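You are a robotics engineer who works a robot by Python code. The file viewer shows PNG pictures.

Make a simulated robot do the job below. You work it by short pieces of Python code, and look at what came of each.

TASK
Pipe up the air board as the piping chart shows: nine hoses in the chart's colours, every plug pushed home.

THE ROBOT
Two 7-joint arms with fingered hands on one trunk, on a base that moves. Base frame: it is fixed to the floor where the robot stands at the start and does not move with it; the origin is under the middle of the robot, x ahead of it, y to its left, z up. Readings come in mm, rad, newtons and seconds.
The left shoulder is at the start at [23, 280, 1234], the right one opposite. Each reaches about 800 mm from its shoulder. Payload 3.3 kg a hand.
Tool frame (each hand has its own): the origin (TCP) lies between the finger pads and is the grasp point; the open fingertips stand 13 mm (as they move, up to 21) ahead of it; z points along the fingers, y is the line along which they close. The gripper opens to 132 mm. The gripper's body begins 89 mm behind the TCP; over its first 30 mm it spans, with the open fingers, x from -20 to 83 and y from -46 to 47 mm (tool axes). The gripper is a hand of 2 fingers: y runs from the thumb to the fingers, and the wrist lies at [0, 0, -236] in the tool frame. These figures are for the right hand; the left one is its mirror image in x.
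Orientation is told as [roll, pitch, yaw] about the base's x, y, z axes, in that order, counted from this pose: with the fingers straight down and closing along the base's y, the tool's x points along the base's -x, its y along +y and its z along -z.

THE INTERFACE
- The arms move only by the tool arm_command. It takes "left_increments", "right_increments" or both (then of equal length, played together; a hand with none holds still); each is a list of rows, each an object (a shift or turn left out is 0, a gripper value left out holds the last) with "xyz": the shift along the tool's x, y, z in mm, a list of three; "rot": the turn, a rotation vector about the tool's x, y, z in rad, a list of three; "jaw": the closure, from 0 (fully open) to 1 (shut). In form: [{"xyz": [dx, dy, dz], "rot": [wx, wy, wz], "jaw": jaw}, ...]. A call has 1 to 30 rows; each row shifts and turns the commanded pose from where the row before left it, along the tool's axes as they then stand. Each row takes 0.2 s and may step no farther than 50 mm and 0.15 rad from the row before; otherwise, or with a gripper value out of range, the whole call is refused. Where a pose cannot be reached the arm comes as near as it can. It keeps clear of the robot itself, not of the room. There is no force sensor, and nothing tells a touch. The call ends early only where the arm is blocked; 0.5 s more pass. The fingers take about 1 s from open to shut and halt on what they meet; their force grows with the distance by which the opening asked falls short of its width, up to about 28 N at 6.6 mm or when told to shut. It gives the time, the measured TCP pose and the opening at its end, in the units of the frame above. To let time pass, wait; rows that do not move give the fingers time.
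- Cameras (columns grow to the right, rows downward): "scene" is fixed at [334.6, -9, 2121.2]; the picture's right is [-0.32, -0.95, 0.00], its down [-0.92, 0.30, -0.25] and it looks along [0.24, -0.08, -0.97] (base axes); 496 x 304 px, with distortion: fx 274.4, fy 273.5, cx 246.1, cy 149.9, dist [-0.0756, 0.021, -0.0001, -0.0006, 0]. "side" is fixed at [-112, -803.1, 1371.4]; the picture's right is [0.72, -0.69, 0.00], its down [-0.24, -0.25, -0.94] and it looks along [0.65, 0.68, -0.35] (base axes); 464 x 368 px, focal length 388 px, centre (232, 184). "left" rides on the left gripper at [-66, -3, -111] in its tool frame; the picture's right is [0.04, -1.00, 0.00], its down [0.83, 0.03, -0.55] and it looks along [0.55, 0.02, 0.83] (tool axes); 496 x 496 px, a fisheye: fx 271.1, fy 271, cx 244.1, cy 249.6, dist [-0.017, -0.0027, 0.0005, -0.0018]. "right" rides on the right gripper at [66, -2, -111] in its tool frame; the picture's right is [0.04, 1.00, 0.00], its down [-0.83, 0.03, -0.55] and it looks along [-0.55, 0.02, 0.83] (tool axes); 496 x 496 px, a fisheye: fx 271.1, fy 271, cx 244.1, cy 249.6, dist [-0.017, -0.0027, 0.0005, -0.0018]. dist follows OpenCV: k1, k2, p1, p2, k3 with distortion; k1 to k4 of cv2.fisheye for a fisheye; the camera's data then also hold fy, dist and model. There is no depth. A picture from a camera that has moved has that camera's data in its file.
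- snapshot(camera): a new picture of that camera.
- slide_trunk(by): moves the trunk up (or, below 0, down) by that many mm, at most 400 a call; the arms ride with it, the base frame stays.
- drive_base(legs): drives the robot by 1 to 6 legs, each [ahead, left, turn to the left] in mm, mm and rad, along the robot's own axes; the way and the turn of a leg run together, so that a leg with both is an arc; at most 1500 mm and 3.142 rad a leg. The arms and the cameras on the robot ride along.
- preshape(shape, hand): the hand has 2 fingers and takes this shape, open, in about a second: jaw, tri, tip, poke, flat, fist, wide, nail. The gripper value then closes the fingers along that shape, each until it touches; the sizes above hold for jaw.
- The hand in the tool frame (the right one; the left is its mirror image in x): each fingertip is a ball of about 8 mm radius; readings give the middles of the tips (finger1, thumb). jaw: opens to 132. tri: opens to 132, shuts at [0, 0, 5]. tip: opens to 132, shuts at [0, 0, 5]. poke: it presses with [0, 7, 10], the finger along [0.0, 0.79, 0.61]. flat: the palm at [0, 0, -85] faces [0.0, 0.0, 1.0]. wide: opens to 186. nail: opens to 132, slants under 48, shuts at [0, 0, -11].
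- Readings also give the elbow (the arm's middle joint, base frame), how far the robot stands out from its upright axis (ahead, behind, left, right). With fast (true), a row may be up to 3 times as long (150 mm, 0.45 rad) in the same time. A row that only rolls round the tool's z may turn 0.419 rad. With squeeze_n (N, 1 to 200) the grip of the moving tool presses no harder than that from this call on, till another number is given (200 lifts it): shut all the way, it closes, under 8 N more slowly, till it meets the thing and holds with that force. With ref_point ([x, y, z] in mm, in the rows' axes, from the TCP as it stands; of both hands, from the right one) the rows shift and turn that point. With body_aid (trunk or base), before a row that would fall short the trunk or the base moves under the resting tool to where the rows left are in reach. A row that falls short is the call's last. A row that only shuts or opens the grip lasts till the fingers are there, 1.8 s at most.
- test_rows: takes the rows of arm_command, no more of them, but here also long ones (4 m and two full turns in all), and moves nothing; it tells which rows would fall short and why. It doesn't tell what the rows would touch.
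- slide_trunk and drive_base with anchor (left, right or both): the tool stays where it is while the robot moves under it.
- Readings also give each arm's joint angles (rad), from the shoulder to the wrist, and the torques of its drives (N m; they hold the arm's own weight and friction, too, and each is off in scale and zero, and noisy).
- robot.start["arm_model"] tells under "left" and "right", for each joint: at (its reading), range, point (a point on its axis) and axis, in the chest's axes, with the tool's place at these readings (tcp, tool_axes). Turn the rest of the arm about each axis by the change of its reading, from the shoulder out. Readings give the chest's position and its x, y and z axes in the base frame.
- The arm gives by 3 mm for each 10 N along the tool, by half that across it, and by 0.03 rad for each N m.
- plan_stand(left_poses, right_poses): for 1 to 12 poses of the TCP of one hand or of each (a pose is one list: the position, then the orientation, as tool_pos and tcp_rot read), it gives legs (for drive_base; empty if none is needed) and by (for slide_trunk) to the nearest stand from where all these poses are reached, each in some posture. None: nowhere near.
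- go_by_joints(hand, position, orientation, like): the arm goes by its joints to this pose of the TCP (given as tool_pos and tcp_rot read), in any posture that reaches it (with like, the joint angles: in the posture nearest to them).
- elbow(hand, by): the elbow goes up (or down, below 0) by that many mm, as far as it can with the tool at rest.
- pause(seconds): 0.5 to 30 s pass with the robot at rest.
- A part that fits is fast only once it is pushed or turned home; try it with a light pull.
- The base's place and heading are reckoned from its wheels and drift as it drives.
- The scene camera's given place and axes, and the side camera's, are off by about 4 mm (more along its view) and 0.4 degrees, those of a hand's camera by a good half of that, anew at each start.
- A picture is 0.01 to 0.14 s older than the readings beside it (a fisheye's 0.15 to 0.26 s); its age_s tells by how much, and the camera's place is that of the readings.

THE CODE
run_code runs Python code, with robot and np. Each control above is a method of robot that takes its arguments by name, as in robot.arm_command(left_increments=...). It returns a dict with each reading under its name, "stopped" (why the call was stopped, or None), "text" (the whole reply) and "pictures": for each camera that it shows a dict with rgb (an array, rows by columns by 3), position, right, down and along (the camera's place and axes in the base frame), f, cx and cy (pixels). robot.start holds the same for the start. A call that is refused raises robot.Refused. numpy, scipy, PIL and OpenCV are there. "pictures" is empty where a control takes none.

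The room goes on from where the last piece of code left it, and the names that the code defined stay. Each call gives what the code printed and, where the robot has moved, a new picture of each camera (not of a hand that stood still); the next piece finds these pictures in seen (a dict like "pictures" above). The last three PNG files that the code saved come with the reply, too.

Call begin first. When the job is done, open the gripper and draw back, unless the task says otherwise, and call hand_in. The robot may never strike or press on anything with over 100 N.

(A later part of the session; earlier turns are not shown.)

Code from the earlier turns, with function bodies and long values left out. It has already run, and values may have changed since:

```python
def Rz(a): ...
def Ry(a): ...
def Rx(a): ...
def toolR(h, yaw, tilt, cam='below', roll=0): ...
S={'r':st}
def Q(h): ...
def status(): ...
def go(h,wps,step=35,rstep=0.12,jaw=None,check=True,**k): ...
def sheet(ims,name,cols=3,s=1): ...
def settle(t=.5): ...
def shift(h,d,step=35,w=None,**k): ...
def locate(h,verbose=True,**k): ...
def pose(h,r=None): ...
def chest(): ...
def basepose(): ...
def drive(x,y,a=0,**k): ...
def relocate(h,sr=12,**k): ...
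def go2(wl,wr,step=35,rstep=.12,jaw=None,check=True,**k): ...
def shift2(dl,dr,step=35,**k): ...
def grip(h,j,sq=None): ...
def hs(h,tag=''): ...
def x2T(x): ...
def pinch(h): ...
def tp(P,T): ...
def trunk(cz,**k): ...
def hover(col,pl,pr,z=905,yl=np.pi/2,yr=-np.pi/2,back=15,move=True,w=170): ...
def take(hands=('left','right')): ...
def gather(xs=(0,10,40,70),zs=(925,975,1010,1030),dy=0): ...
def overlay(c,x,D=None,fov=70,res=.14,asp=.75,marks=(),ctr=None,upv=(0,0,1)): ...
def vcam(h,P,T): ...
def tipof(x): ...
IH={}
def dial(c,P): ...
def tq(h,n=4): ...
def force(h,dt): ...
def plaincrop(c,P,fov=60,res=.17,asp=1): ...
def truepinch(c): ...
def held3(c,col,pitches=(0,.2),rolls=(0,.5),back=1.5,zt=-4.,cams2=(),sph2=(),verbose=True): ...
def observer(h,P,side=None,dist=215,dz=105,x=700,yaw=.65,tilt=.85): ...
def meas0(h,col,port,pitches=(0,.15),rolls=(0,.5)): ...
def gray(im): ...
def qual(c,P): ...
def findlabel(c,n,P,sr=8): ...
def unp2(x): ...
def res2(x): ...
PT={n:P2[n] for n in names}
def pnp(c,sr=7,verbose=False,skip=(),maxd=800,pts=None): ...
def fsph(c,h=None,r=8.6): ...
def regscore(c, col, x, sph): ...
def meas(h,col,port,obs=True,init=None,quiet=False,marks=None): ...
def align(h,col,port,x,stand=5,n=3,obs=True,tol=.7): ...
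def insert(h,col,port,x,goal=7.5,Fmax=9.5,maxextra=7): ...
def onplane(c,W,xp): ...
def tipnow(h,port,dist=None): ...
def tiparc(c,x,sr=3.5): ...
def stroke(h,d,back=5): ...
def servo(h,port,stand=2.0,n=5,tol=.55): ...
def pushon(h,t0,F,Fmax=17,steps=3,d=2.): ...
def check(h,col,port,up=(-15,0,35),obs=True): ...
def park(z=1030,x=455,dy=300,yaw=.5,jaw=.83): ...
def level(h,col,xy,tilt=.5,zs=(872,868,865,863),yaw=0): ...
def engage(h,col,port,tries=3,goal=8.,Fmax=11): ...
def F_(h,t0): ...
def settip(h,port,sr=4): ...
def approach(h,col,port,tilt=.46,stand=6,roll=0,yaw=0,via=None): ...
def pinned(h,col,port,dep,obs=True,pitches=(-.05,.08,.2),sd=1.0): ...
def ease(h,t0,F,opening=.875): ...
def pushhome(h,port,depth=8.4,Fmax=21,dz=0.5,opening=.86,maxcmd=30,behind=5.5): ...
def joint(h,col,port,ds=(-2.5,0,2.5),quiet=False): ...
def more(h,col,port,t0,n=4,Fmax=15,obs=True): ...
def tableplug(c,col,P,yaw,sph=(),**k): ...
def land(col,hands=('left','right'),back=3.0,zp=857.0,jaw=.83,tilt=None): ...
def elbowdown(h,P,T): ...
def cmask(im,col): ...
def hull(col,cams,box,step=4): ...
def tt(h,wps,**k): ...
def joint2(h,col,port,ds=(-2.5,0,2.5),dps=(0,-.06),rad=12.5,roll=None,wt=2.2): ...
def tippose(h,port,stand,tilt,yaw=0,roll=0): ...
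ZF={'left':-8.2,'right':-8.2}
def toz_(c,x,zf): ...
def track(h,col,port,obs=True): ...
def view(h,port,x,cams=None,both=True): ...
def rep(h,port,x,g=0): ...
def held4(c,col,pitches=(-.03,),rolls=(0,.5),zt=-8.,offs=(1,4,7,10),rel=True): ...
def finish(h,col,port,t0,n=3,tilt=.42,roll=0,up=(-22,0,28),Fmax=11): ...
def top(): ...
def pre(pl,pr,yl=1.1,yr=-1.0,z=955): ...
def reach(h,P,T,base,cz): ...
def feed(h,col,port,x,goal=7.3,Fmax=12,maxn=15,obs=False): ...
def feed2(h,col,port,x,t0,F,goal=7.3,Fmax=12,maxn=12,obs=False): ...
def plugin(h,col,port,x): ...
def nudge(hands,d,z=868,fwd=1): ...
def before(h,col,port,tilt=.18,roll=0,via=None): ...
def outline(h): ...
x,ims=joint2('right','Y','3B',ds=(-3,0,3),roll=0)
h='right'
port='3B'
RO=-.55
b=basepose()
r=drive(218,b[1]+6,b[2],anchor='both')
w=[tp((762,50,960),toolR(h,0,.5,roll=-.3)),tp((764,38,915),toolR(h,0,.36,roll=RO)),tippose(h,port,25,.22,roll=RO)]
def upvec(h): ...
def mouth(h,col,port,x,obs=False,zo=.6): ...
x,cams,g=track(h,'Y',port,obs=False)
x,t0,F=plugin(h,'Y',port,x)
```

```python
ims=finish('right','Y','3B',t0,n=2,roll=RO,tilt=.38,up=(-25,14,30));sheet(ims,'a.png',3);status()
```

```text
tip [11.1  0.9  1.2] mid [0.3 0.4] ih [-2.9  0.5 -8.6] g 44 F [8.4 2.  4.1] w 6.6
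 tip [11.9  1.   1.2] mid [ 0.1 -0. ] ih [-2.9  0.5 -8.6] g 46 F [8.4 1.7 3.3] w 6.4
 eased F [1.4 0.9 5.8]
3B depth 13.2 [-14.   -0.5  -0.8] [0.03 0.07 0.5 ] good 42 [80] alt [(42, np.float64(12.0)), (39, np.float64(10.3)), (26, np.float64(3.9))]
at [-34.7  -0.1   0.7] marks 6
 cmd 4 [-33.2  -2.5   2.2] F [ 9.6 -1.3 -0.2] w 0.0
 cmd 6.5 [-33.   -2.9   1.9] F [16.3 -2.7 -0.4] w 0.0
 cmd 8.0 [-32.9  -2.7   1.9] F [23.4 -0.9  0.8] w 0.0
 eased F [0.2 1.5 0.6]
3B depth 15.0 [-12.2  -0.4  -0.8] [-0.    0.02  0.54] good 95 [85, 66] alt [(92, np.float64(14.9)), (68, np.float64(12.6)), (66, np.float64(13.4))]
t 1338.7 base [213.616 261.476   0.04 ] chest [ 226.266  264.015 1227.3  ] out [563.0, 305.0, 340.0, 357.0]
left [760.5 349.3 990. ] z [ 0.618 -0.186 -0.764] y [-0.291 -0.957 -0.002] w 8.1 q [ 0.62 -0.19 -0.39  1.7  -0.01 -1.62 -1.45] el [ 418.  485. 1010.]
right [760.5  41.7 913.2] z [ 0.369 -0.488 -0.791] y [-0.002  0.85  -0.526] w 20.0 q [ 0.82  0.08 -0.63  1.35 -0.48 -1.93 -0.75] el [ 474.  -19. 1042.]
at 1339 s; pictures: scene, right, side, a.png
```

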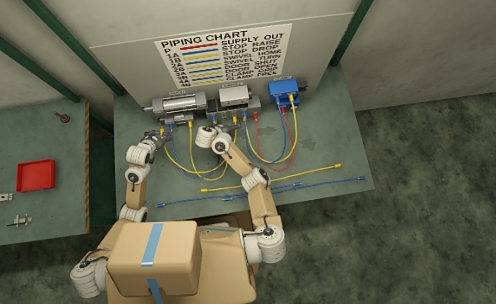

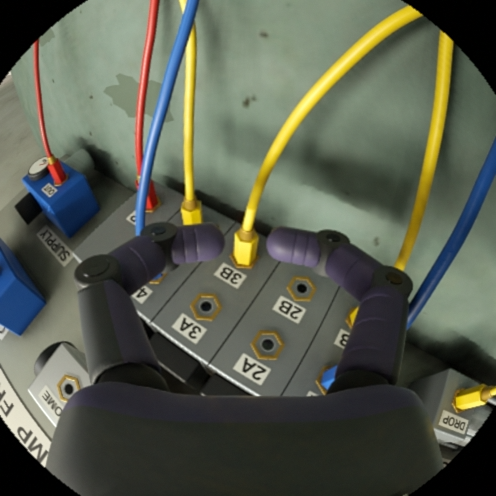

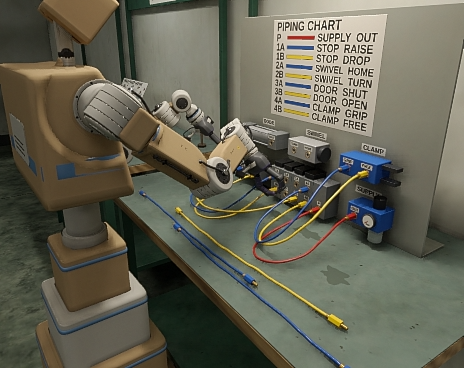

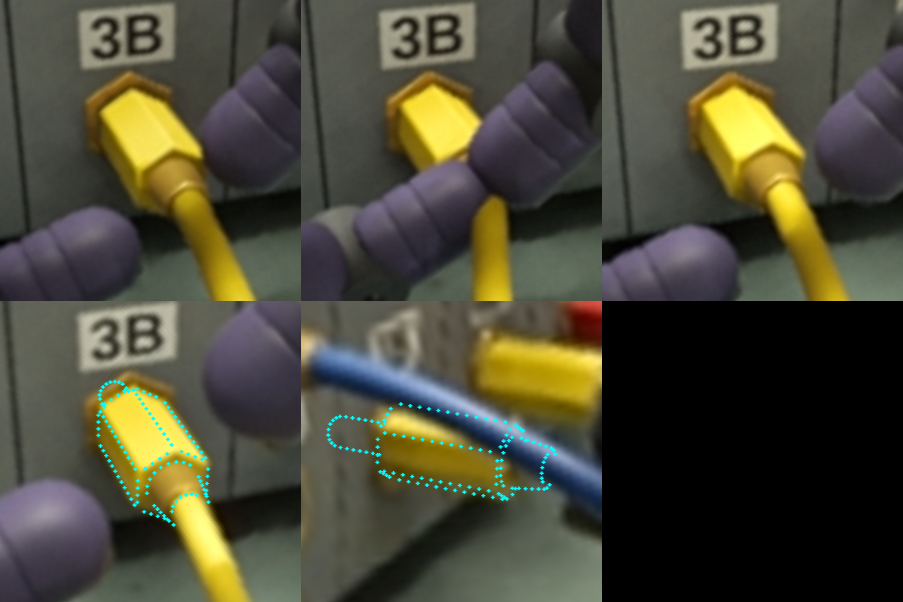

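```python
go('right',[tp((750,55,960),toolR('right',0,.52,roll=-.35)),tp((740,60,1000),toolR('right',0,.65))],step=12,rstep=.06)
go('left',[tp((740,420,985),toolR('left',0,.62))],step=20,rstep=.07)
trunk(1345);r=drive(213,160,0);relocate('left',verbose=False);status()
h='left';port='OPEN'
go('right',[tp((752,60,1075),toolR('right',.3,.66))],step=20,rstep=.07)
c=locate(h,verbose=False);x=held4(c,'Y',offs=(4,),pitches=(0,),rolls=(0,),zt=-8.2)
x,cams=before(h,'Y',port,tilt=.13,via=[tp((750,340,1070),toolR(h,0,.45))]);sheet(view(h,port,x,cams),'a.png',2);status()
```

```text
t 1347.5 base [218.514 156.505   0.003] chest [ 223.331  157.402 1345.5  ] out [542.0, 306.0, 335.0, 336.0]
left [ 752.6  294.5 1094.3] z [ 0.578 -0.025 -0.816] y [-0.039 -0.999  0.002] w 8.1 q [ 0.62 -0.07 -0.36  1.75 -0.23 -1.77 -1.01] el [ 429.  404. 1124.]
right [ 737.2  -65.5 1109.4] z [ 0.61  -0.02  -0.792] y [0.037 0.999 0.003] w 20.0 q [ 0.52 -0.06 -0.07  1.96 -0.38 -1.84 -1.11] el [ 400. -105. 1106.]
left tilt 0.62 plug [ 751.35  297.21 1103.53   -0.04    0.62   -0.07] inhand [ 4.2 -2.5 -8.1] good 58 alt [] w 8.1
left tip [-20.3  -2.9   0.9] ypr [ 0.    0.14 -0.06] ih [ 4.1 -2.4 -8.2] g 46 w 8.0
left tip [-9.9  1.6 -0.1] ypr [-0.    0.14 -0.06] ih [ 4.1 -2.4 -8.2] g 47 w 8.0
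t 1356.0 base [218.514 156.505   0.003] chest [ 224.609  157.64  1345.7  ] out [589.0, 306.0, 339.0, 339.0]
left [ 782.5  339.2 1034. ] z [ 0.129 -0.001 -0.992] y [-0.002 -1.     0.001] w 8.0 q [ 0.98 -0.15 -0.08  0.93 -0.19 -1.79 -1.22] el [ 498.  390. 1209.]
right [ 759.4   62.  1065.8] z [ 0.585  0.177 -0.792] y [-0.292  0.956 -0.002] w 20.0 q [ 0.54 -0.16 -0.23  1.68 -0.44 -1.58 -1.15] el [ 406.  -74. 1115.]
at 1356 s; pictures: scene, right, left, side, a.png
```

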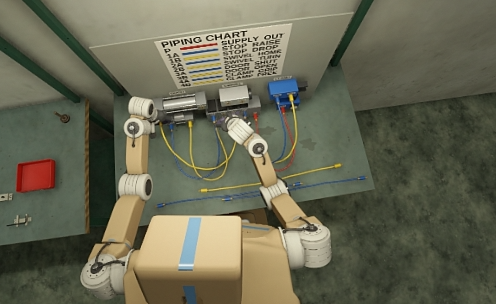

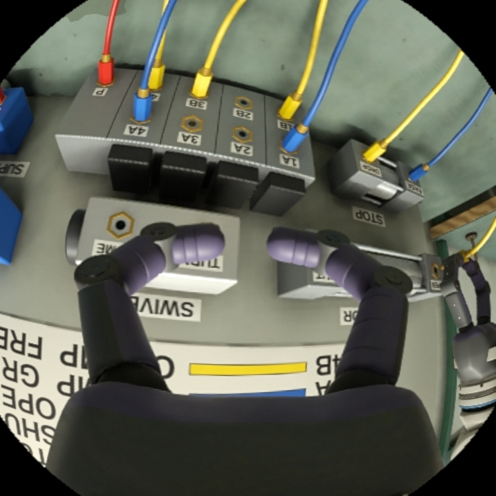

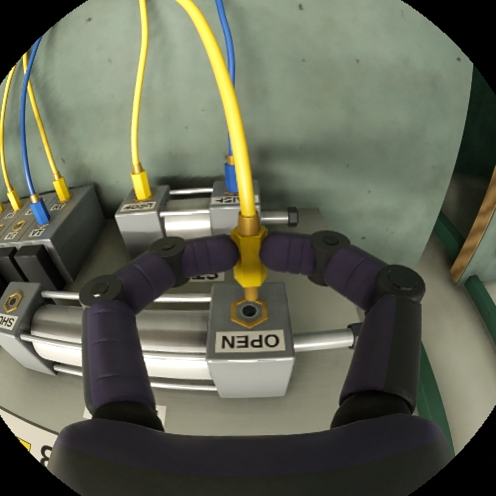

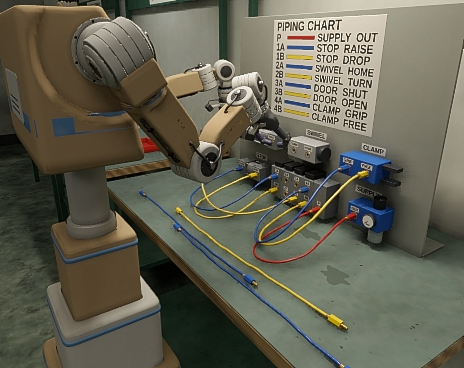

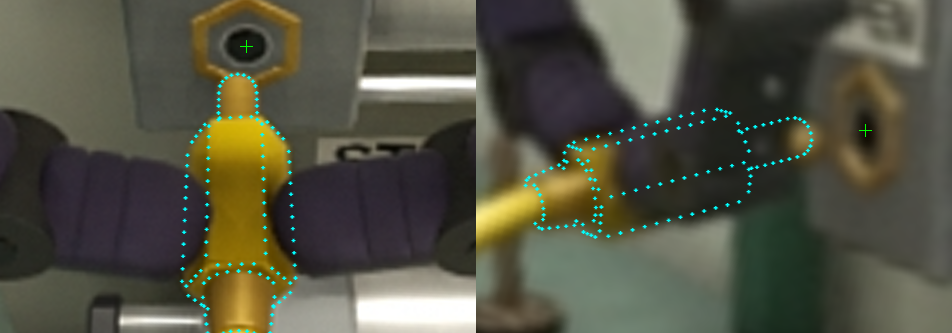

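```python
x,t0,F=plugin(h,'Y',port,x)
if tipof(x)[0]-PT[port][0]>7:
    ims=finish(h,'Y',port,t0,n=2,up=(-25,0,35));sheet(ims,'b.png',3)
status()
```

```text
tip [-0.6  0.2  0.2] mid [ 0.3 -3.5] yaw -0.00 pitch 0.14 ih [ 4.1 -2.4 -8.2] g 39 F [0. 0. 0.] w 8.0 q4 0.84
 tip [ 1.  -0.1  0.4] mid [-0.  -3.2] yaw -0.00 pitch 0.13 ih [ 4.1 -2.4 -8.2] g 40 F [-0.1 -0.2  0.1] w 8.0 q4 0.82
 tip [ 2.4 -0.1  0.8] mid [ 0.3 -2.9] yaw -0.01 pitch 0.14 ih [ 4.1 -2.2 -8.2] g 41 F [1.7 1.9 0.6] w 7.9 q4 0.81
 in the mouth
 tip [2.8 0.2 1.1] mid [ 0.1 -2.3] yaw 0.00 pitch 0.12 ih [ 4.2 -2.3 -8.2] g 36 F [ 2.7 -0.8  2.3] w 6.5 q4 0.79
 tip [ 1.9 -0.2  1.9] mid [ 0.1 -0.6] yaw -0.01 pitch 0.09 ih [ 4.1 -2.2 -8.2] g 39 F [3.2 0.2 4. ] w 7.0 q4 0.79
 tip [6.2 0.4 1. ] mid [ 0.1 -0.5] yaw 0.01 pitch 0.05 ih [ 4.  -2.4 -8.2] g 35 F [2.8 0.6 5. ] w 6.7 q4 0.76
 tip [7.  0.5 1.3] mid [ 0.  -0.2] yaw 0.02 pitch 0.05 ih [ 4.  -2.3 -8.2] g 37 F [7.1 0.8 4.7] w 6.6 q4 0.72
 tip [8.6 0.3 1.4] mid [-0.3 -0. ] yaw 0.02 pitch 0.05 ih [ 3.9 -2.2 -8.2] g 39 F [11.2  0.6  4.7] w 6.6 q4 0.68
 tip [9.7 0.2 1.3] mid [-0.1 -0.3] ih [ 3.6 -2.2 -8.2] g 35 F [11.8  2.2  4.2] w 6.6
 eased F [-2.9  1.2  5.4]
code45:15: RuntimeWarning: invalid value encountered in arccos
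  for x in np.linspace(H+1,H+D['Ln']-D['rt']-.3,8): o.append((ex*x+D['rn']*rad(ph+sg*np.arccos(D['rn']/rc)),ex,ex*x,1))
OPEN depth 11.1 [-16.   -0.    1.3] [ 0.01  0.04 -0.03] good 44 [70] alt [(41, np.float64(12.6)), (40, np.float64(9.4)), (23, np.float64(2.6))]
at [-33.7   0.5   0.7] marks 4
 cmd 4 [-31.4  -0.9   0.3] F [10.6  0.5  2.2] w 7.5
 cmd 6.5 [-31.4  -0.8   0.2] F [15.8  0.3  2.7] w 6.9
 cmd 8.0 [-31.1  -0.6   0.1] F [22.7  1.8  3.2] w 7.2
 eased F [ 3.2 -0.6  1.9]
OPEN depth 14.3 [-12.9  -0.3   0.6] [-0.    0.03  0.13] good 101 [66, 91] alt [(101, np.float64(13.7)), (98, np.float64(13.3)), (72, np.float64(13.0))]
t 1389.6 base [218.514 156.505   0.003] chest [ 222.812  159.645 1345.6  ] out [558.0, 306.0, 338.0, 339.0]
left [ 761.3  340.9 1072.9] z [ 0.406  0.002 -0.914] y [-0.001 -1.    -0.003] w 17.6 q [ 0.7  -0.12 -0.15  1.56 -0.25 -1.86 -1.16] el [ 449.  400. 1142.]
right [ 758.4   61.8 1065.5] z [ 0.584  0.176 -0.792] y [-0.292  0.956 -0.002] w 20.0 q [ 0.54 -0.16 -0.23  1.68 -0.44 -1.58 -1.15] el [ 404.  -70. 1113.]
at 1390 s; pictures: scene, left, side, a.png, b.png
```

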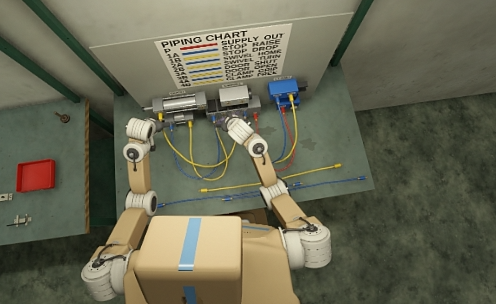

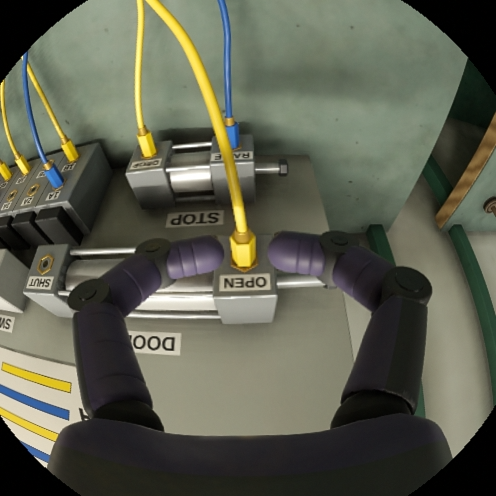

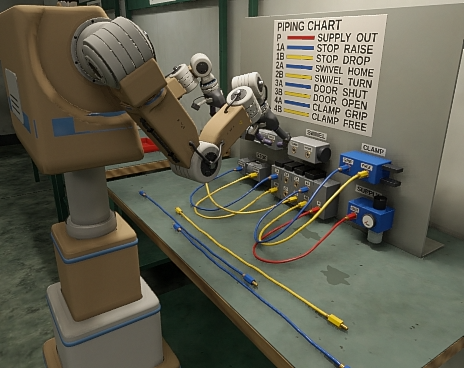

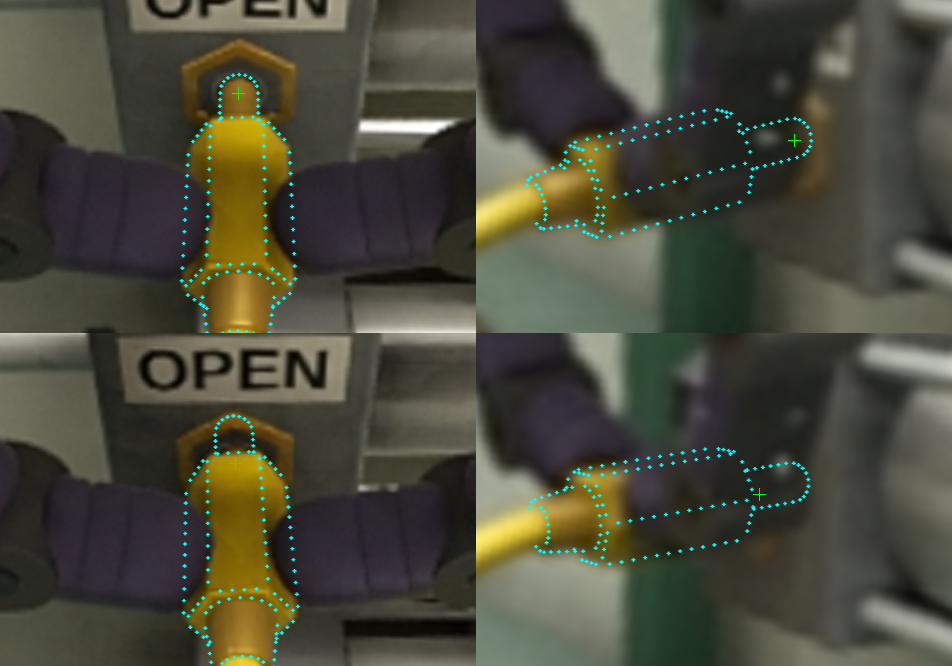

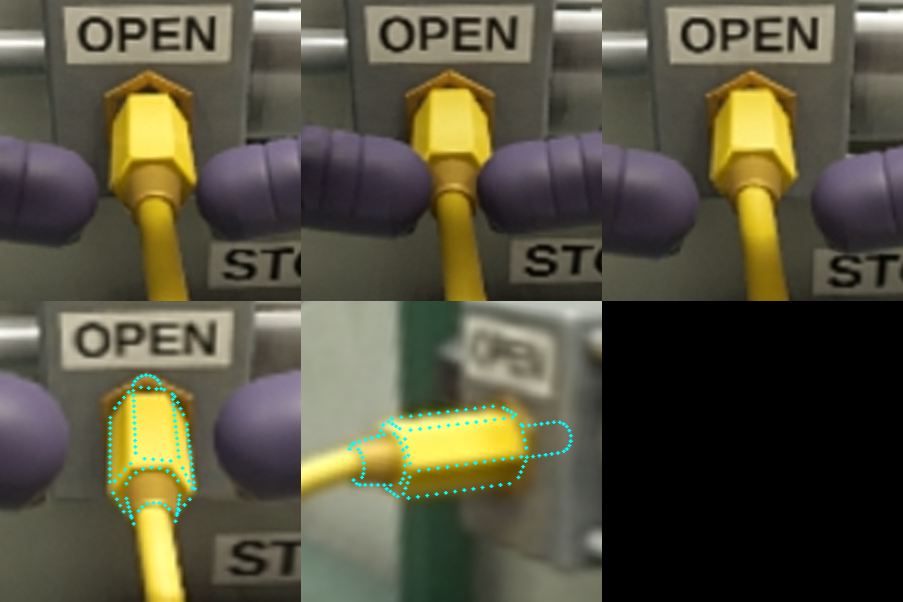

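```python
def fingerpts(op=0):
    o=[]
    for s in(1,-1):
        K=[(12.5+op,-11.5,8),(32.5+op,-20,8.5),(53+op*.7,-47,9),(27,-92,9.5)]
        for a,b in zip(K[:-1],K[1:]):
            for u in np.linspace(0,1,12): o.append((0,s*(a[0]+(b[0]-a[0])*u),a[1]+(b[1]-a[1])*u,a[2]+(b[2]-a[2])*u))
    for y in np.linspace(-26,26,5):
        for z in(-109,-120): o.append((0,y,z,21))
    return np.array(o)
def clear(h,port,P,T,nb,op=0):
    f=fingerpts(op);W=P+f[:,:3]@T.T;out={}
    for n in nb:
        s=np.arange(0,140,1.);A=PT[n]-np.c_[s,0*s,np.clip(s-35,0,None)**2/500];r=np.where(s<27,8,np.where(s<35,5.2-(s-27)/8*1.1,3))
        d=np.linalg.norm(W[:,None]-A[None],axis=2)-f[:,3:]-r[None];dh=d[:,35:].min(0);out[n]=(round(d[:,:35].min(),1),round(dh.min(),1),int(dh.argmin()))
    return out
def state(h,port,tilt,pitch,dep,g,roll=0,yaw=0):
    T=toolR(h,yaw,tilt,roll=roll);ax=(Rz(yaw if pitch>.05 else 0)@Rx(roll)@Ry(-pitch))[:,0];grip_=PT[port]+[dep,0,0]-ax*(27.2+g);return grip_+T[:,2]*8.3,T
for g in(5,8.5):
  for roll in(0,.12):
    print('g',g,'roll',roll)
    for tilt,pitch,dep in((.25,.25,2),(.35,.35,2),(.35,.2,3),(.35,0,4),(.35,0,8),(.5,0,4),(.5,0,8),(.65,0,8)):
        print('  ',tilt,pitch,dep,{k:tuple(float(a) for a in v) for k,v in clear('right','2B',*state('right','2B',tilt,pitch,dep,g,roll),['1A','1B','3B']).items()})
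```

```text
g 5 roll 0
   0.25 0.25 2 {'1A': (-3.2, -7.1, 8.0), '1B': (-0.6, 2.8, 0.0), '3B': (-0.6, 2.7, 0.0)}
   0.35 0.35 2 {'1A': (2.2, -4.8, 14.0), '1B': (-1.8, 0.4, 0.0), '3B': (-1.8, 0.3, 0.0)}
   0.35 0.2 3 {'1A': (0.4, -7.2, 13.0), '1B': (0.4, 3.3, 0.0), '3B': (0.3, 3.2, 0.0)}
   0.35 0 4 {'1A': (-2.4, -10.0, 11.0), '1B': (3.4, 7.6, 0.0), '3B': (3.4, 7.4, 0.0)}
   0.35 0 8 {'1A': (-6.0, -10.0, 7.0), '1B': (2.6, 8.4, 0.0), '3B': (2.5, 8.3, 0.0)}
   0.5 0 4 {'1A': (4.6, -8.8, 18.0), '1B': (3.6, 6.9, 0.0), '3B': (3.5, 6.8, 0.0)}
   0.5 0 8 {'1A': (1.0, -8.6, 14.0), '1B': (2.4, 7.3, 0.0), '3B': (2.3, 7.2, 0.0)}
   0.65 0 8 {'1A': (8.0, -6.8, 23.0), '1B': (2.3, 6.1, 0.0), '3B': (2.2, 6.0, 0.0)}
g 5 roll 0.12
   0.25 0.25 2 {'1A': (-3.8, -5.4, 6.0), '1B': (2.1, 6.1, 0.0), '3B': (-3.4, -1.3, 0.0)}
   0.35 0.35 2 {'1A': (1.2, -3.3, 11.0), '1B': (0.4, 3.8, 0.0), '3B': (-4.6, -3.7, 1.0)}
   0.35 0.2 3 {'1A': (-0.8, -5.6, 10.0), '1B': (2.9, 6.8, 0.0), '3B': (-2.3, -0.7, 1.0)}
   0.35 0 4 {'1A': (-4.0, -8.9, 8.0), '1B': (6.9, 11.2, 0.0), '3B': (0.2, 3.4, 0.0)}
   0.35 0 8 {'1A': (-7.5, -8.9, 4.0), '1B': (6.1, 12.0, 0.0), '3B': (-1.1, 4.2, 0.0)}
   0.5 0 4 {'1A': (1.7, -7.3, 14.0), '1B': (6.8, 10.5, 0.0), '3B': (0.7, 2.7, 1.0)}
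   0.5 0 8 {'1A': (-1.5, -7.2, 10.0), '1B': (5.8, 11.1, 0.0), '3B': (-1.0, 2.9, 0.0)}
   0.65 0 8 {'1A': (4.2, -5.7, 18.0), '1B': (5.5, 10.1, 0.0), '3B': (-0.8, 1.7, 1.0)}
g 8.5 roll 0
   0.25 0.25 2 {'1A': (-0.0, -6.7, 11.0), '1B': (0.8, 2.2, 2.0), '3B': (0.8, 2.0, 2.0)}
   0.35 0.35 2 {'1A': (5.5, -4.3, 17.0), '1B': (-0.8, -0.4, 4.0), '3B': (-0.9, -0.5, 4.0)}
   0.35 0.2 3 {'1A': (3.7, -6.9, 16.0), '1B': (1.9, 2.9, 3.0), '3B': (1.9, 2.8, 3.0)}
   0.35 0 4 {'1A': (1.0, -10.0, 14.0), '1B': (4.8, 7.5, 1.0), '3B': (4.7, 7.4, 1.0)}
   0.35 0 8 {'1A': (-2.8, -10.0, 10.0), '1B': (3.3, 7.6, 0.0), '3B': (3.2, 7.5, 0.0)}
   0.5 0 4 {'1A': (7.8, -9.0, 21.0), '1B': (5.2, 6.9, 3.0), '3B': (5.2, 6.8, 3.0)}
   0.5 0 8 {'1A': (4.2, -8.8, 17.0), '1B': (3.4, 6.9, 0.0), '3B': (3.4, 6.8, 0.0)}
   0.65 0 8 {'1A': (10.8, -7.0, 26.0), '1B': (3.5, 6.1, 3.0), '3B': (3.5, 6.0, 3.0)}
g 8.5 roll 0.12
   0.25 0.25 2 {'1A': (-0.8, -4.9, 9.0), '1B': (3.1, 5.4, 1.0), '3B': (-2.4, -1.9, 3.0)}
   0.35 0.35 2 {'1A': (4.3, -2.7, 14.0), '1B': (1.6, 3.0, 2.0), '3B': (-3.7, -4.4, 5.0)}
   0.35 0.2 3 {'1A': (2.3, -5.3, 13.0), '1B': (4.0, 6.3, 2.0), '3B': (-1.3, -1.1, 4.0)}
   0.35 0 4 {'1A': (-1.0, -9.0, 11.0), '1B': (8.0, 11.0, 1.0), '3B': (1.9, 3.4, 2.0)}
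   0.35 0 8 {'1A': (-4.4, -8.9, 7.0), '1B': (6.7, 11.3, 0.0), '3B': (-0.0, 3.4, 0.0)}
   0.5 0 4 {'1A': (4.8, -7.5, 17.0), '1B': (8.2, 10.5, 2.0), '3B': (2.6, 2.7, 5.0)}
   0.5 0 8 {'1A': (1.3, -7.3, 13.0), '1B': (6.7, 10.6, 0.0), '3B': (0.5, 2.7, 1.0)}
   0.65 0 8 {'1A': (7.1, -5.9, 21.0), '1B': (6.5, 9.8, 0.0), '3B': (1.0, 1.7, 4.0)}
at 1390 s; pictures: none, as the robot has not moved
```

```python
go2([tp((745,345,1100),toolR('left',0,.6))],[tp((745,40,1090),toolR('right',0,.62))],step=15,rstep=.06)
trunk(1425);drive(112,-102,0);relocate('left',verbose=False);park(z=1110,x=465);top()
TILT=.45;pre((499,218),(520,-422),z=975)
hover('Y',(499,218),(520,-422),yl=1.5,back=8);status()
```

```text
plug Y [500.41 213.21 859.1    1.48   0.01  -0.04] score 1.16 good 60
plug Y [ 524.66 -414.36  859.1    -1.48    0.02   -0.03] score 1.16 good 66
t 1400.7 base [ 109.391 -108.631    0.005] chest [ 114.744 -104.07  1424.5  ] out [478.0, 297.0, 406.0, 391.0]
left [498.7 215.  894.2] z [ 0.026  0.435 -0.9  ] y [ 0.998 -0.07  -0.005] w 21.5 q [ 0.37  0.24 -0.66  1.27  0.11 -1.65  0.36] el [ 255.  228. 1166.]
right [ 517.5 -418.   897.5] z [ 0.    -0.433 -0.901] y [ 1.     0.006 -0.003] w 22.6 q [ 0.44  0.19 -0.64  1.15  0.08 -1.64  0.41] el [ 269. -419. 1172.]
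at 1401 s; pictures: scene, right, left, side, t.png, p.png
```

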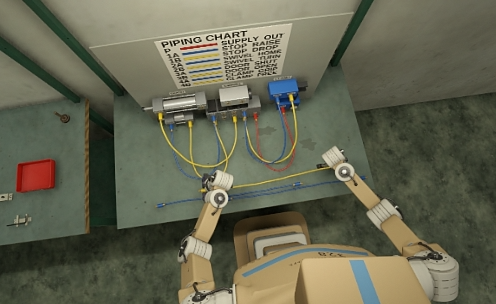

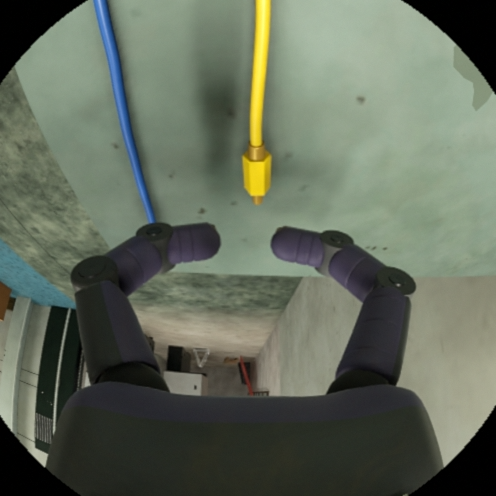

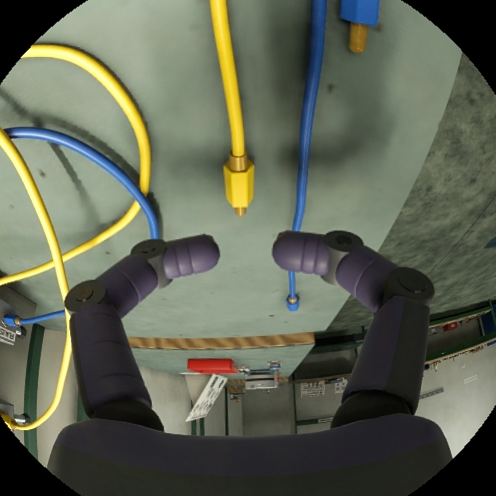

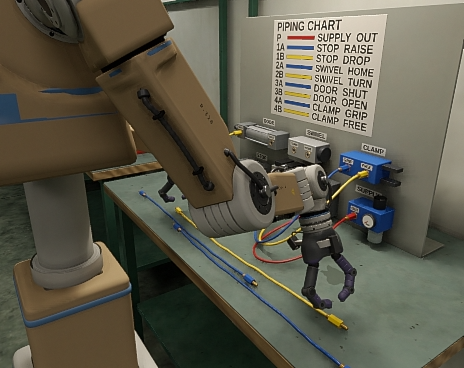

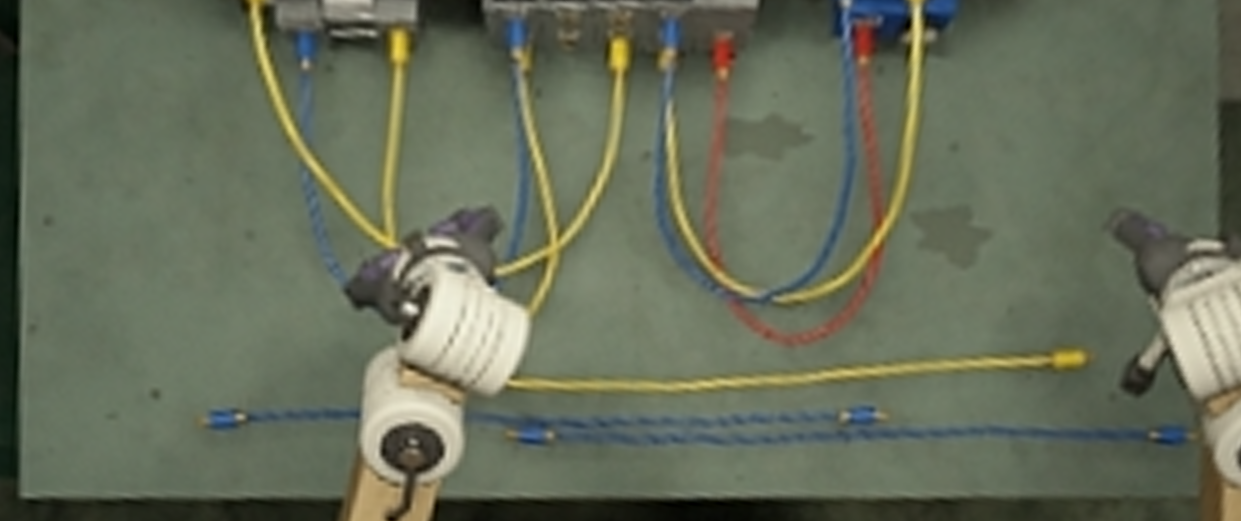

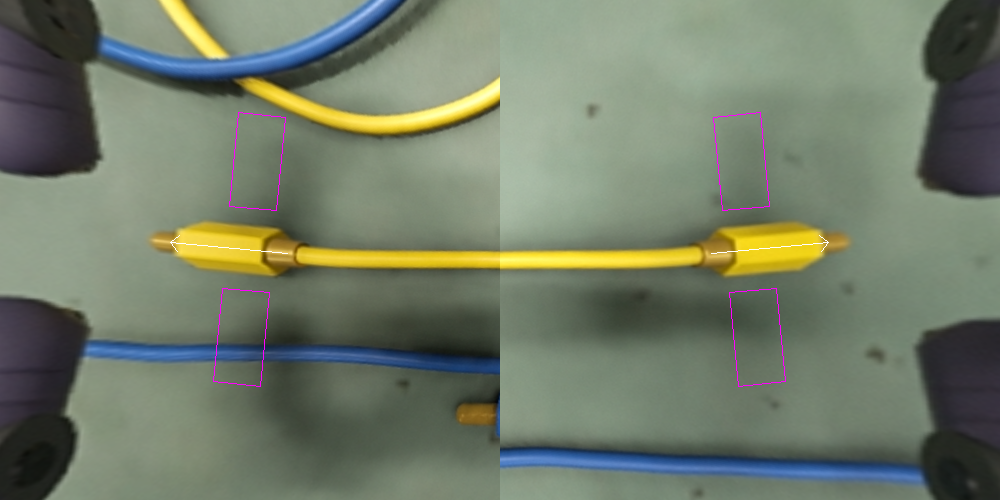

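```python
ims=land('Y',back={'left':3,'right':9.5});ims+=take();sheet(ims,'a.png',2,2)
if min(S['r']['left_gripper_width'],S['r']['right_gripper_width'])>4:
    go2([tp((492,206,915),toolR('left',1.55,TILT))],[tp((500,-403,915),toolR('right',-1.55,TILT))],step=10,rstep=.08,check=False)
    shift2([0,0,40],[0,0,40],15);settle();hs('left');hs('right')
```

```text
left refit [-0.55  0.36 -0.   -0.  ] good 55
right refit [ 0.11 -0.35 -0.   -0.  ] good 56
left pinch [499.8 210.9 858.4] err [ 0.2  0.4 -0.7]
right pinch [ 524.  -403.7  859.9] err [0.1 1.6 0.8]
landed [500.2 215.8 848.5] w 22.8 tips [[0.0, 18.6, -11.7], [0.6, -19.6, -9.8]] d 38.2
landed [ 524.4 -408.4  850. ] w 23.1 tips [[0.0, 19.2, -11.4], [-0.3, -19.5, -11.7]] d 38.7
shut [501.  215.7 849.6] w 12.1 tips [[-1.3, 12.3, -11.1], [-0.8, -15.8, -11.6]] d 28.1
shut [ 525.  -409.4  847.8] w 14.2 tips [[0.0, 12.9, -12.3], [0.7, -15.1, -12.6]] d 28.0
lifted [500.9 214.7 874.3] w 7.2 tips [[-0.1, 11.3, -11.3], [0.6, -13.7, -11.5]] d 25.0
lifted [ 523.6 -411.2  875. ] w 7.8 tips [[-0.1, 11.6, -11.2], [-0.5, -14.1, -10.3]] d 25.7
 [492.9 211.4 944. ] w 6.8 tips [[0.2, 11.8, -9.0], [0.4, -13.6, -12.0]] d 25.4
 [ 503.  -406.8  944.7] w 7.3 tips [[0.0, 12.5, -9.7], [-0.5, -14.1, -10.3]] d 26.6
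at 1414 s; pictures: scene, right, left, side, a.png
```

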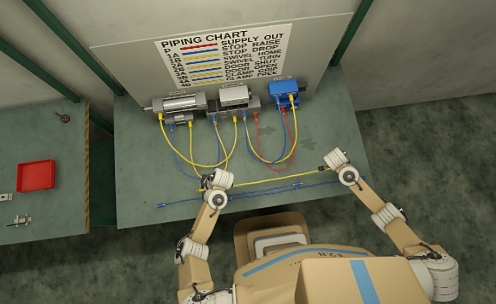

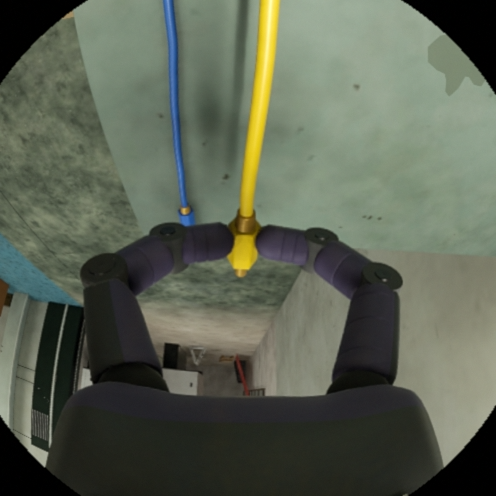

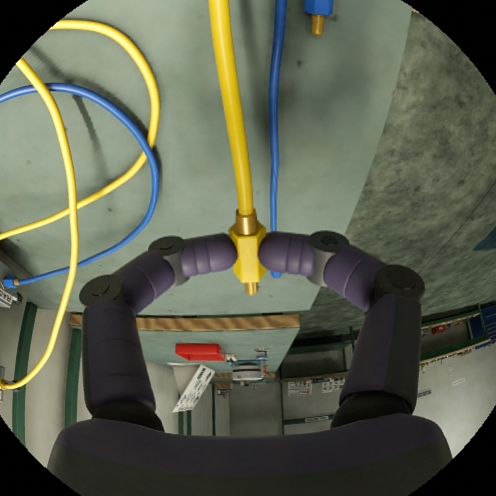

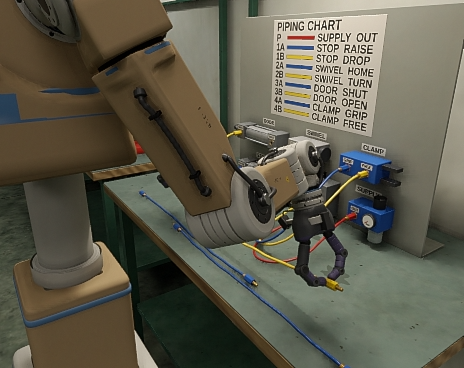

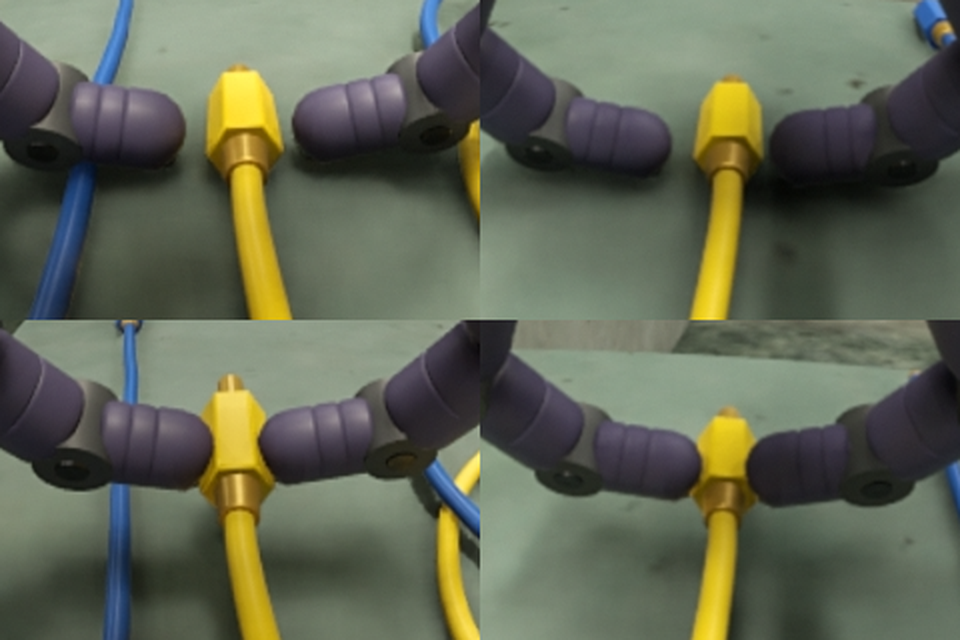

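```python
TILT=.55
gather(xs=(5,25,45,65),zs=(990,1035,1065,1075));trunk(1355,anchor='both')
b=basepose();drive(b[0],245,0);drive(214,245,0.0);relocate('left',verbose=False);print(basepose())
go2([tp((745,440,1130),toolR('left',0,.66))],[tp((762,62,1120),toolR('right',0,.62))],step=30)
trunk(1232);settle();status()
ims=[]
for h in('left','right'):
    c=locate(h,verbose=False);x=held4(c,'Y',offs=(2,5,8,11),pitches=(0,-.2,-.4),rolls=(0,),zt=-8);ims.append(overlay(c,x,fov=60,res=.15,asp=1))
sheet(ims,'b.png',2)
```

```text
[214.316 247.769   0.002]
t 1428.7 base [214.316 247.769   0.002] chest [ 227.087  248.027 1233.6  ] out [559.0, 300.0, 335.0, 336.0]
left [752.  442.3 994.6] z [ 0.612  0.002 -0.791] y [-0.002 -1.    -0.004] w 6.5 q [ 0.57 -0.06 -0.18  1.88 -0.35 -1.79 -1.06] el [ 426.  504. 1002.]
right [770.2  63.  986.8] z [ 0.581  0.001 -0.814] y [0.002 1.    0.002] w 5.3 q [ 0.63 -0.08 -0.15  1.74 -0.42 -1.76 -1.  ] el [ 433.  -11. 1014.]
left tilt 0.66 plug [ 750.53  443.09 1002.94    0.03    0.58   -0.08] inhand [ 3.  -2.  -7.9] good 53 alt [(52, 0.58), (52, 0.58), (52, 0.58)] w 6.5
right tilt 0.62 plug [768.71  62.   993.93  -0.01   0.43   0.02] inhand [-3.5  0.2 -8. ] good 37 alt [(36, 0.43), (35, 0.43), (34, 0.42)] w 5.1
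at 1430 s; pictures: scene, right, left, side, b.png
```

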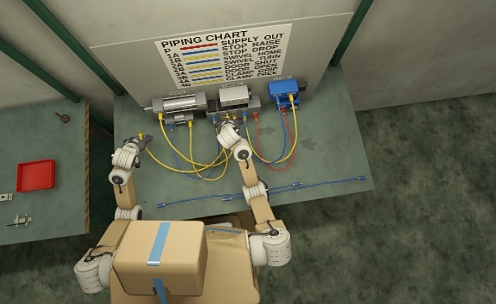

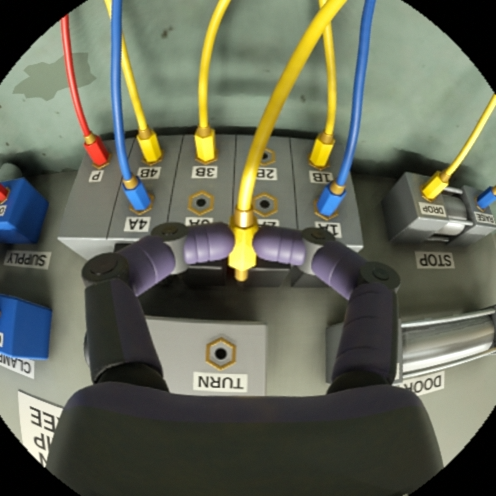

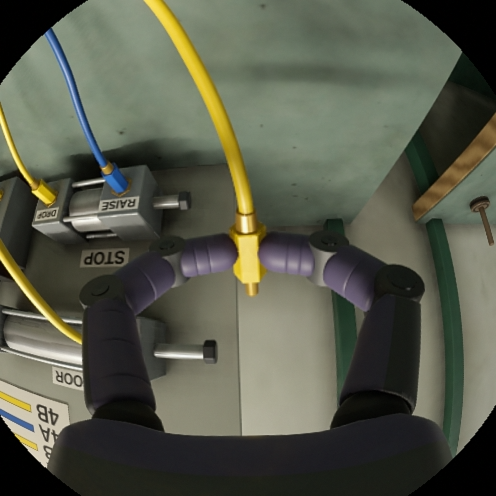

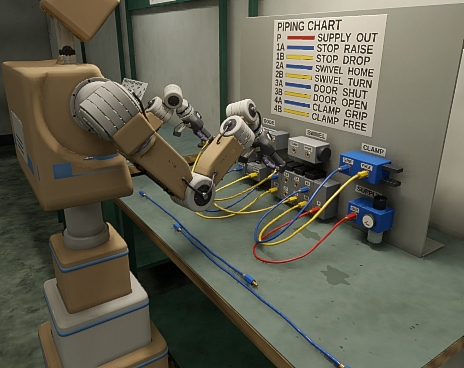

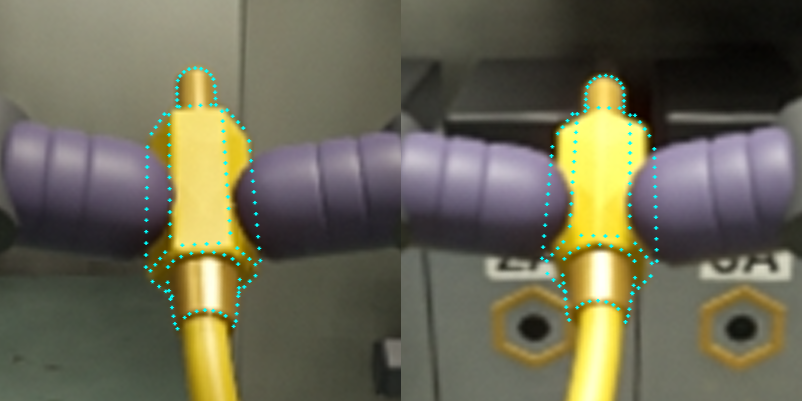

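```python
h='left';T=toolR(h,.6,.55);w=[tp((715,480,930),T),tp((695,490,872),T)]
print(tt(h,w,step=15,rstep=.07));go(h,w,step=12,rstep=.06);go(h,[tp((695,490,862),T)],step=3,check=False);settle();print(pinch(h));status()
grip(h,.83);shift(h,[0,0,45],10);settle();top()
```

```text
ok
[696.354 490.644 863.901]
t 1435.3 base [214.316 247.769   0.002] chest [ 225.342  248.107 1233.3  ] out [559.0, 300.0, 406.0, 336.0]
left [701.1 493.8 854.5] z [ 0.431  0.29  -0.855] y [ 0.565 -0.825  0.005] w 6.7 q [ 0.49  0.26 -0.61  1.72 -0.19 -1.74 -0.24] el [397. 586. 990.]
right [768.9  63.1 984.8] z [ 0.581  0.001 -0.814] y [0.002 1.    0.002] w 5.3 q [ 0.63 -0.08 -0.15  1.74 -0.42 -1.76 -1.  ] el [ 433.  -11. 1014.]
at 1439 s; pictures: scene, left, side, t.png
```

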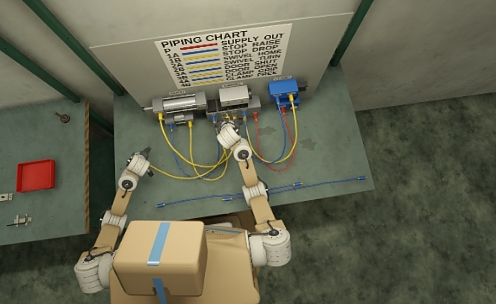

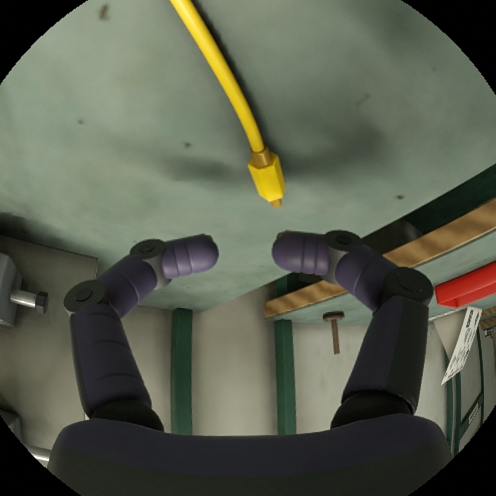

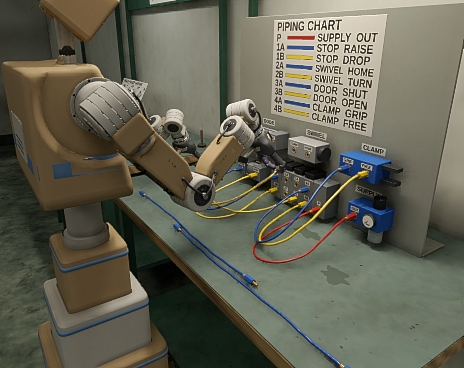

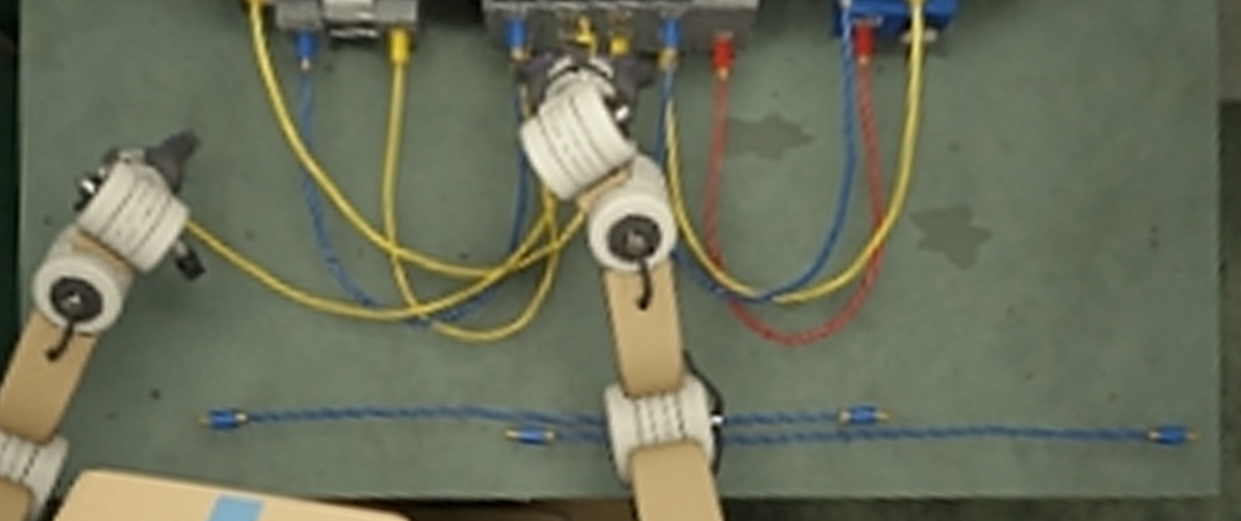

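```python
go('left',[tp((700,470,985),toolR('left',0,.7))],step=20,rstep=.08)
r=trunk(1335,anchor='right');print(r['text'][-40:],pinch('left'),chest()[0])
go('left',[tp((715,330,1095),toolR('left',0,.68)),tp((735,255,1085),toolR('left',-.15,.7)),tp((752,240,1010),toolR('left',-.38,.7))],step=20,rstep=.08)
go('right',[tp((765,62,1000),toolR('right',0,.45))],step=10,rstep=.05)
c=locate('right',verbose=False);co=locate('left',verbose=False)
best_=[]
for zt in(-2,-4.5,-7):
    x=held4(c,'Y',offs=(4,7),pitches=(-.1,-.3),rolls=(.5,),zt=zt);x,ims=joint2('right','Y','2B',ds=(0,),dps=(0,));best_+=ims
sheet(best_,'a.png',2);status()
```

```text
36, 0.983, 0.0], [0.0073, -0.0014, 1.0]] [ 702.65   470.713 1086.855] [ 222.215  249.047 1330.5  ]
right tilt 0.45 plug [776.28  61.08 994.27   0.07   0.39   0.93] inhand [-7.4 -0.7 -2. ] good 44 alt [(37, 0.39), (22, 0.33), (15, 0.11)] w 4.5
right tip-port [-22.7 -16.2 112.5] yaw -0.02 pitch 0.37 roll 1.01 inhand [-6.2  0.8 -2.7] good 66 [73, 36] alt [] marks 6 10
right tilt 0.45 plug [773.77  61.03 995.83   0.07   0.37   0.87] inhand [-5.9 -0.8 -4.5] good 36 alt [(36, 0.37), (29, 0.36), (22, 0.54)] w 4.8
right tip-port [-22.6 -16.  112.7] yaw -0.02 pitch 0.37 roll 1.02 inhand [-6.4  0.9 -2.7] good 71 [70, 33] alt [] marks 6 10
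right tilt 0.45 plug [771.3   60.92 997.43   0.07   0.34   0.54] inhand [-4.3 -0.9 -7. ] good 33 alt [(32, 0.31), (30, 0.34), (29, 0.27)] w 5.3
right tip-port [-30.3 -16.  115.8] yaw 0.00 pitch 0.26 roll 0.71 inhand [ -1.3   0.3 -11.7] good 46 [68, 9] alt [] marks 8 10
t 1453.4 base [214.316 247.769   0.002] chest [ 223.082  247.683 1330.6  ] out [560.0, 300.0, 338.0, 335.0]
left [ 757.3  236.9 1003.3] z [ 0.601 -0.238 -0.763] y [-0.37  -0.929 -0.002] w 23.1 q [ 0.68 -0.09 -0.7   1.39 -0.41 -1.27 -0.77] el [ 441.  483. 1120.]
right [770.   61.9 989.7] z [ 0.434 -0.007 -0.901] y [ 0.     1.    -0.007] w 5.4 q [ 0.61 -0.04 -0.18  1.46 -0.42 -1.62 -0.96] el [ 424.  -16. 1110.]
at 1453 s; pictures: scene, right, left, side, a.png
```

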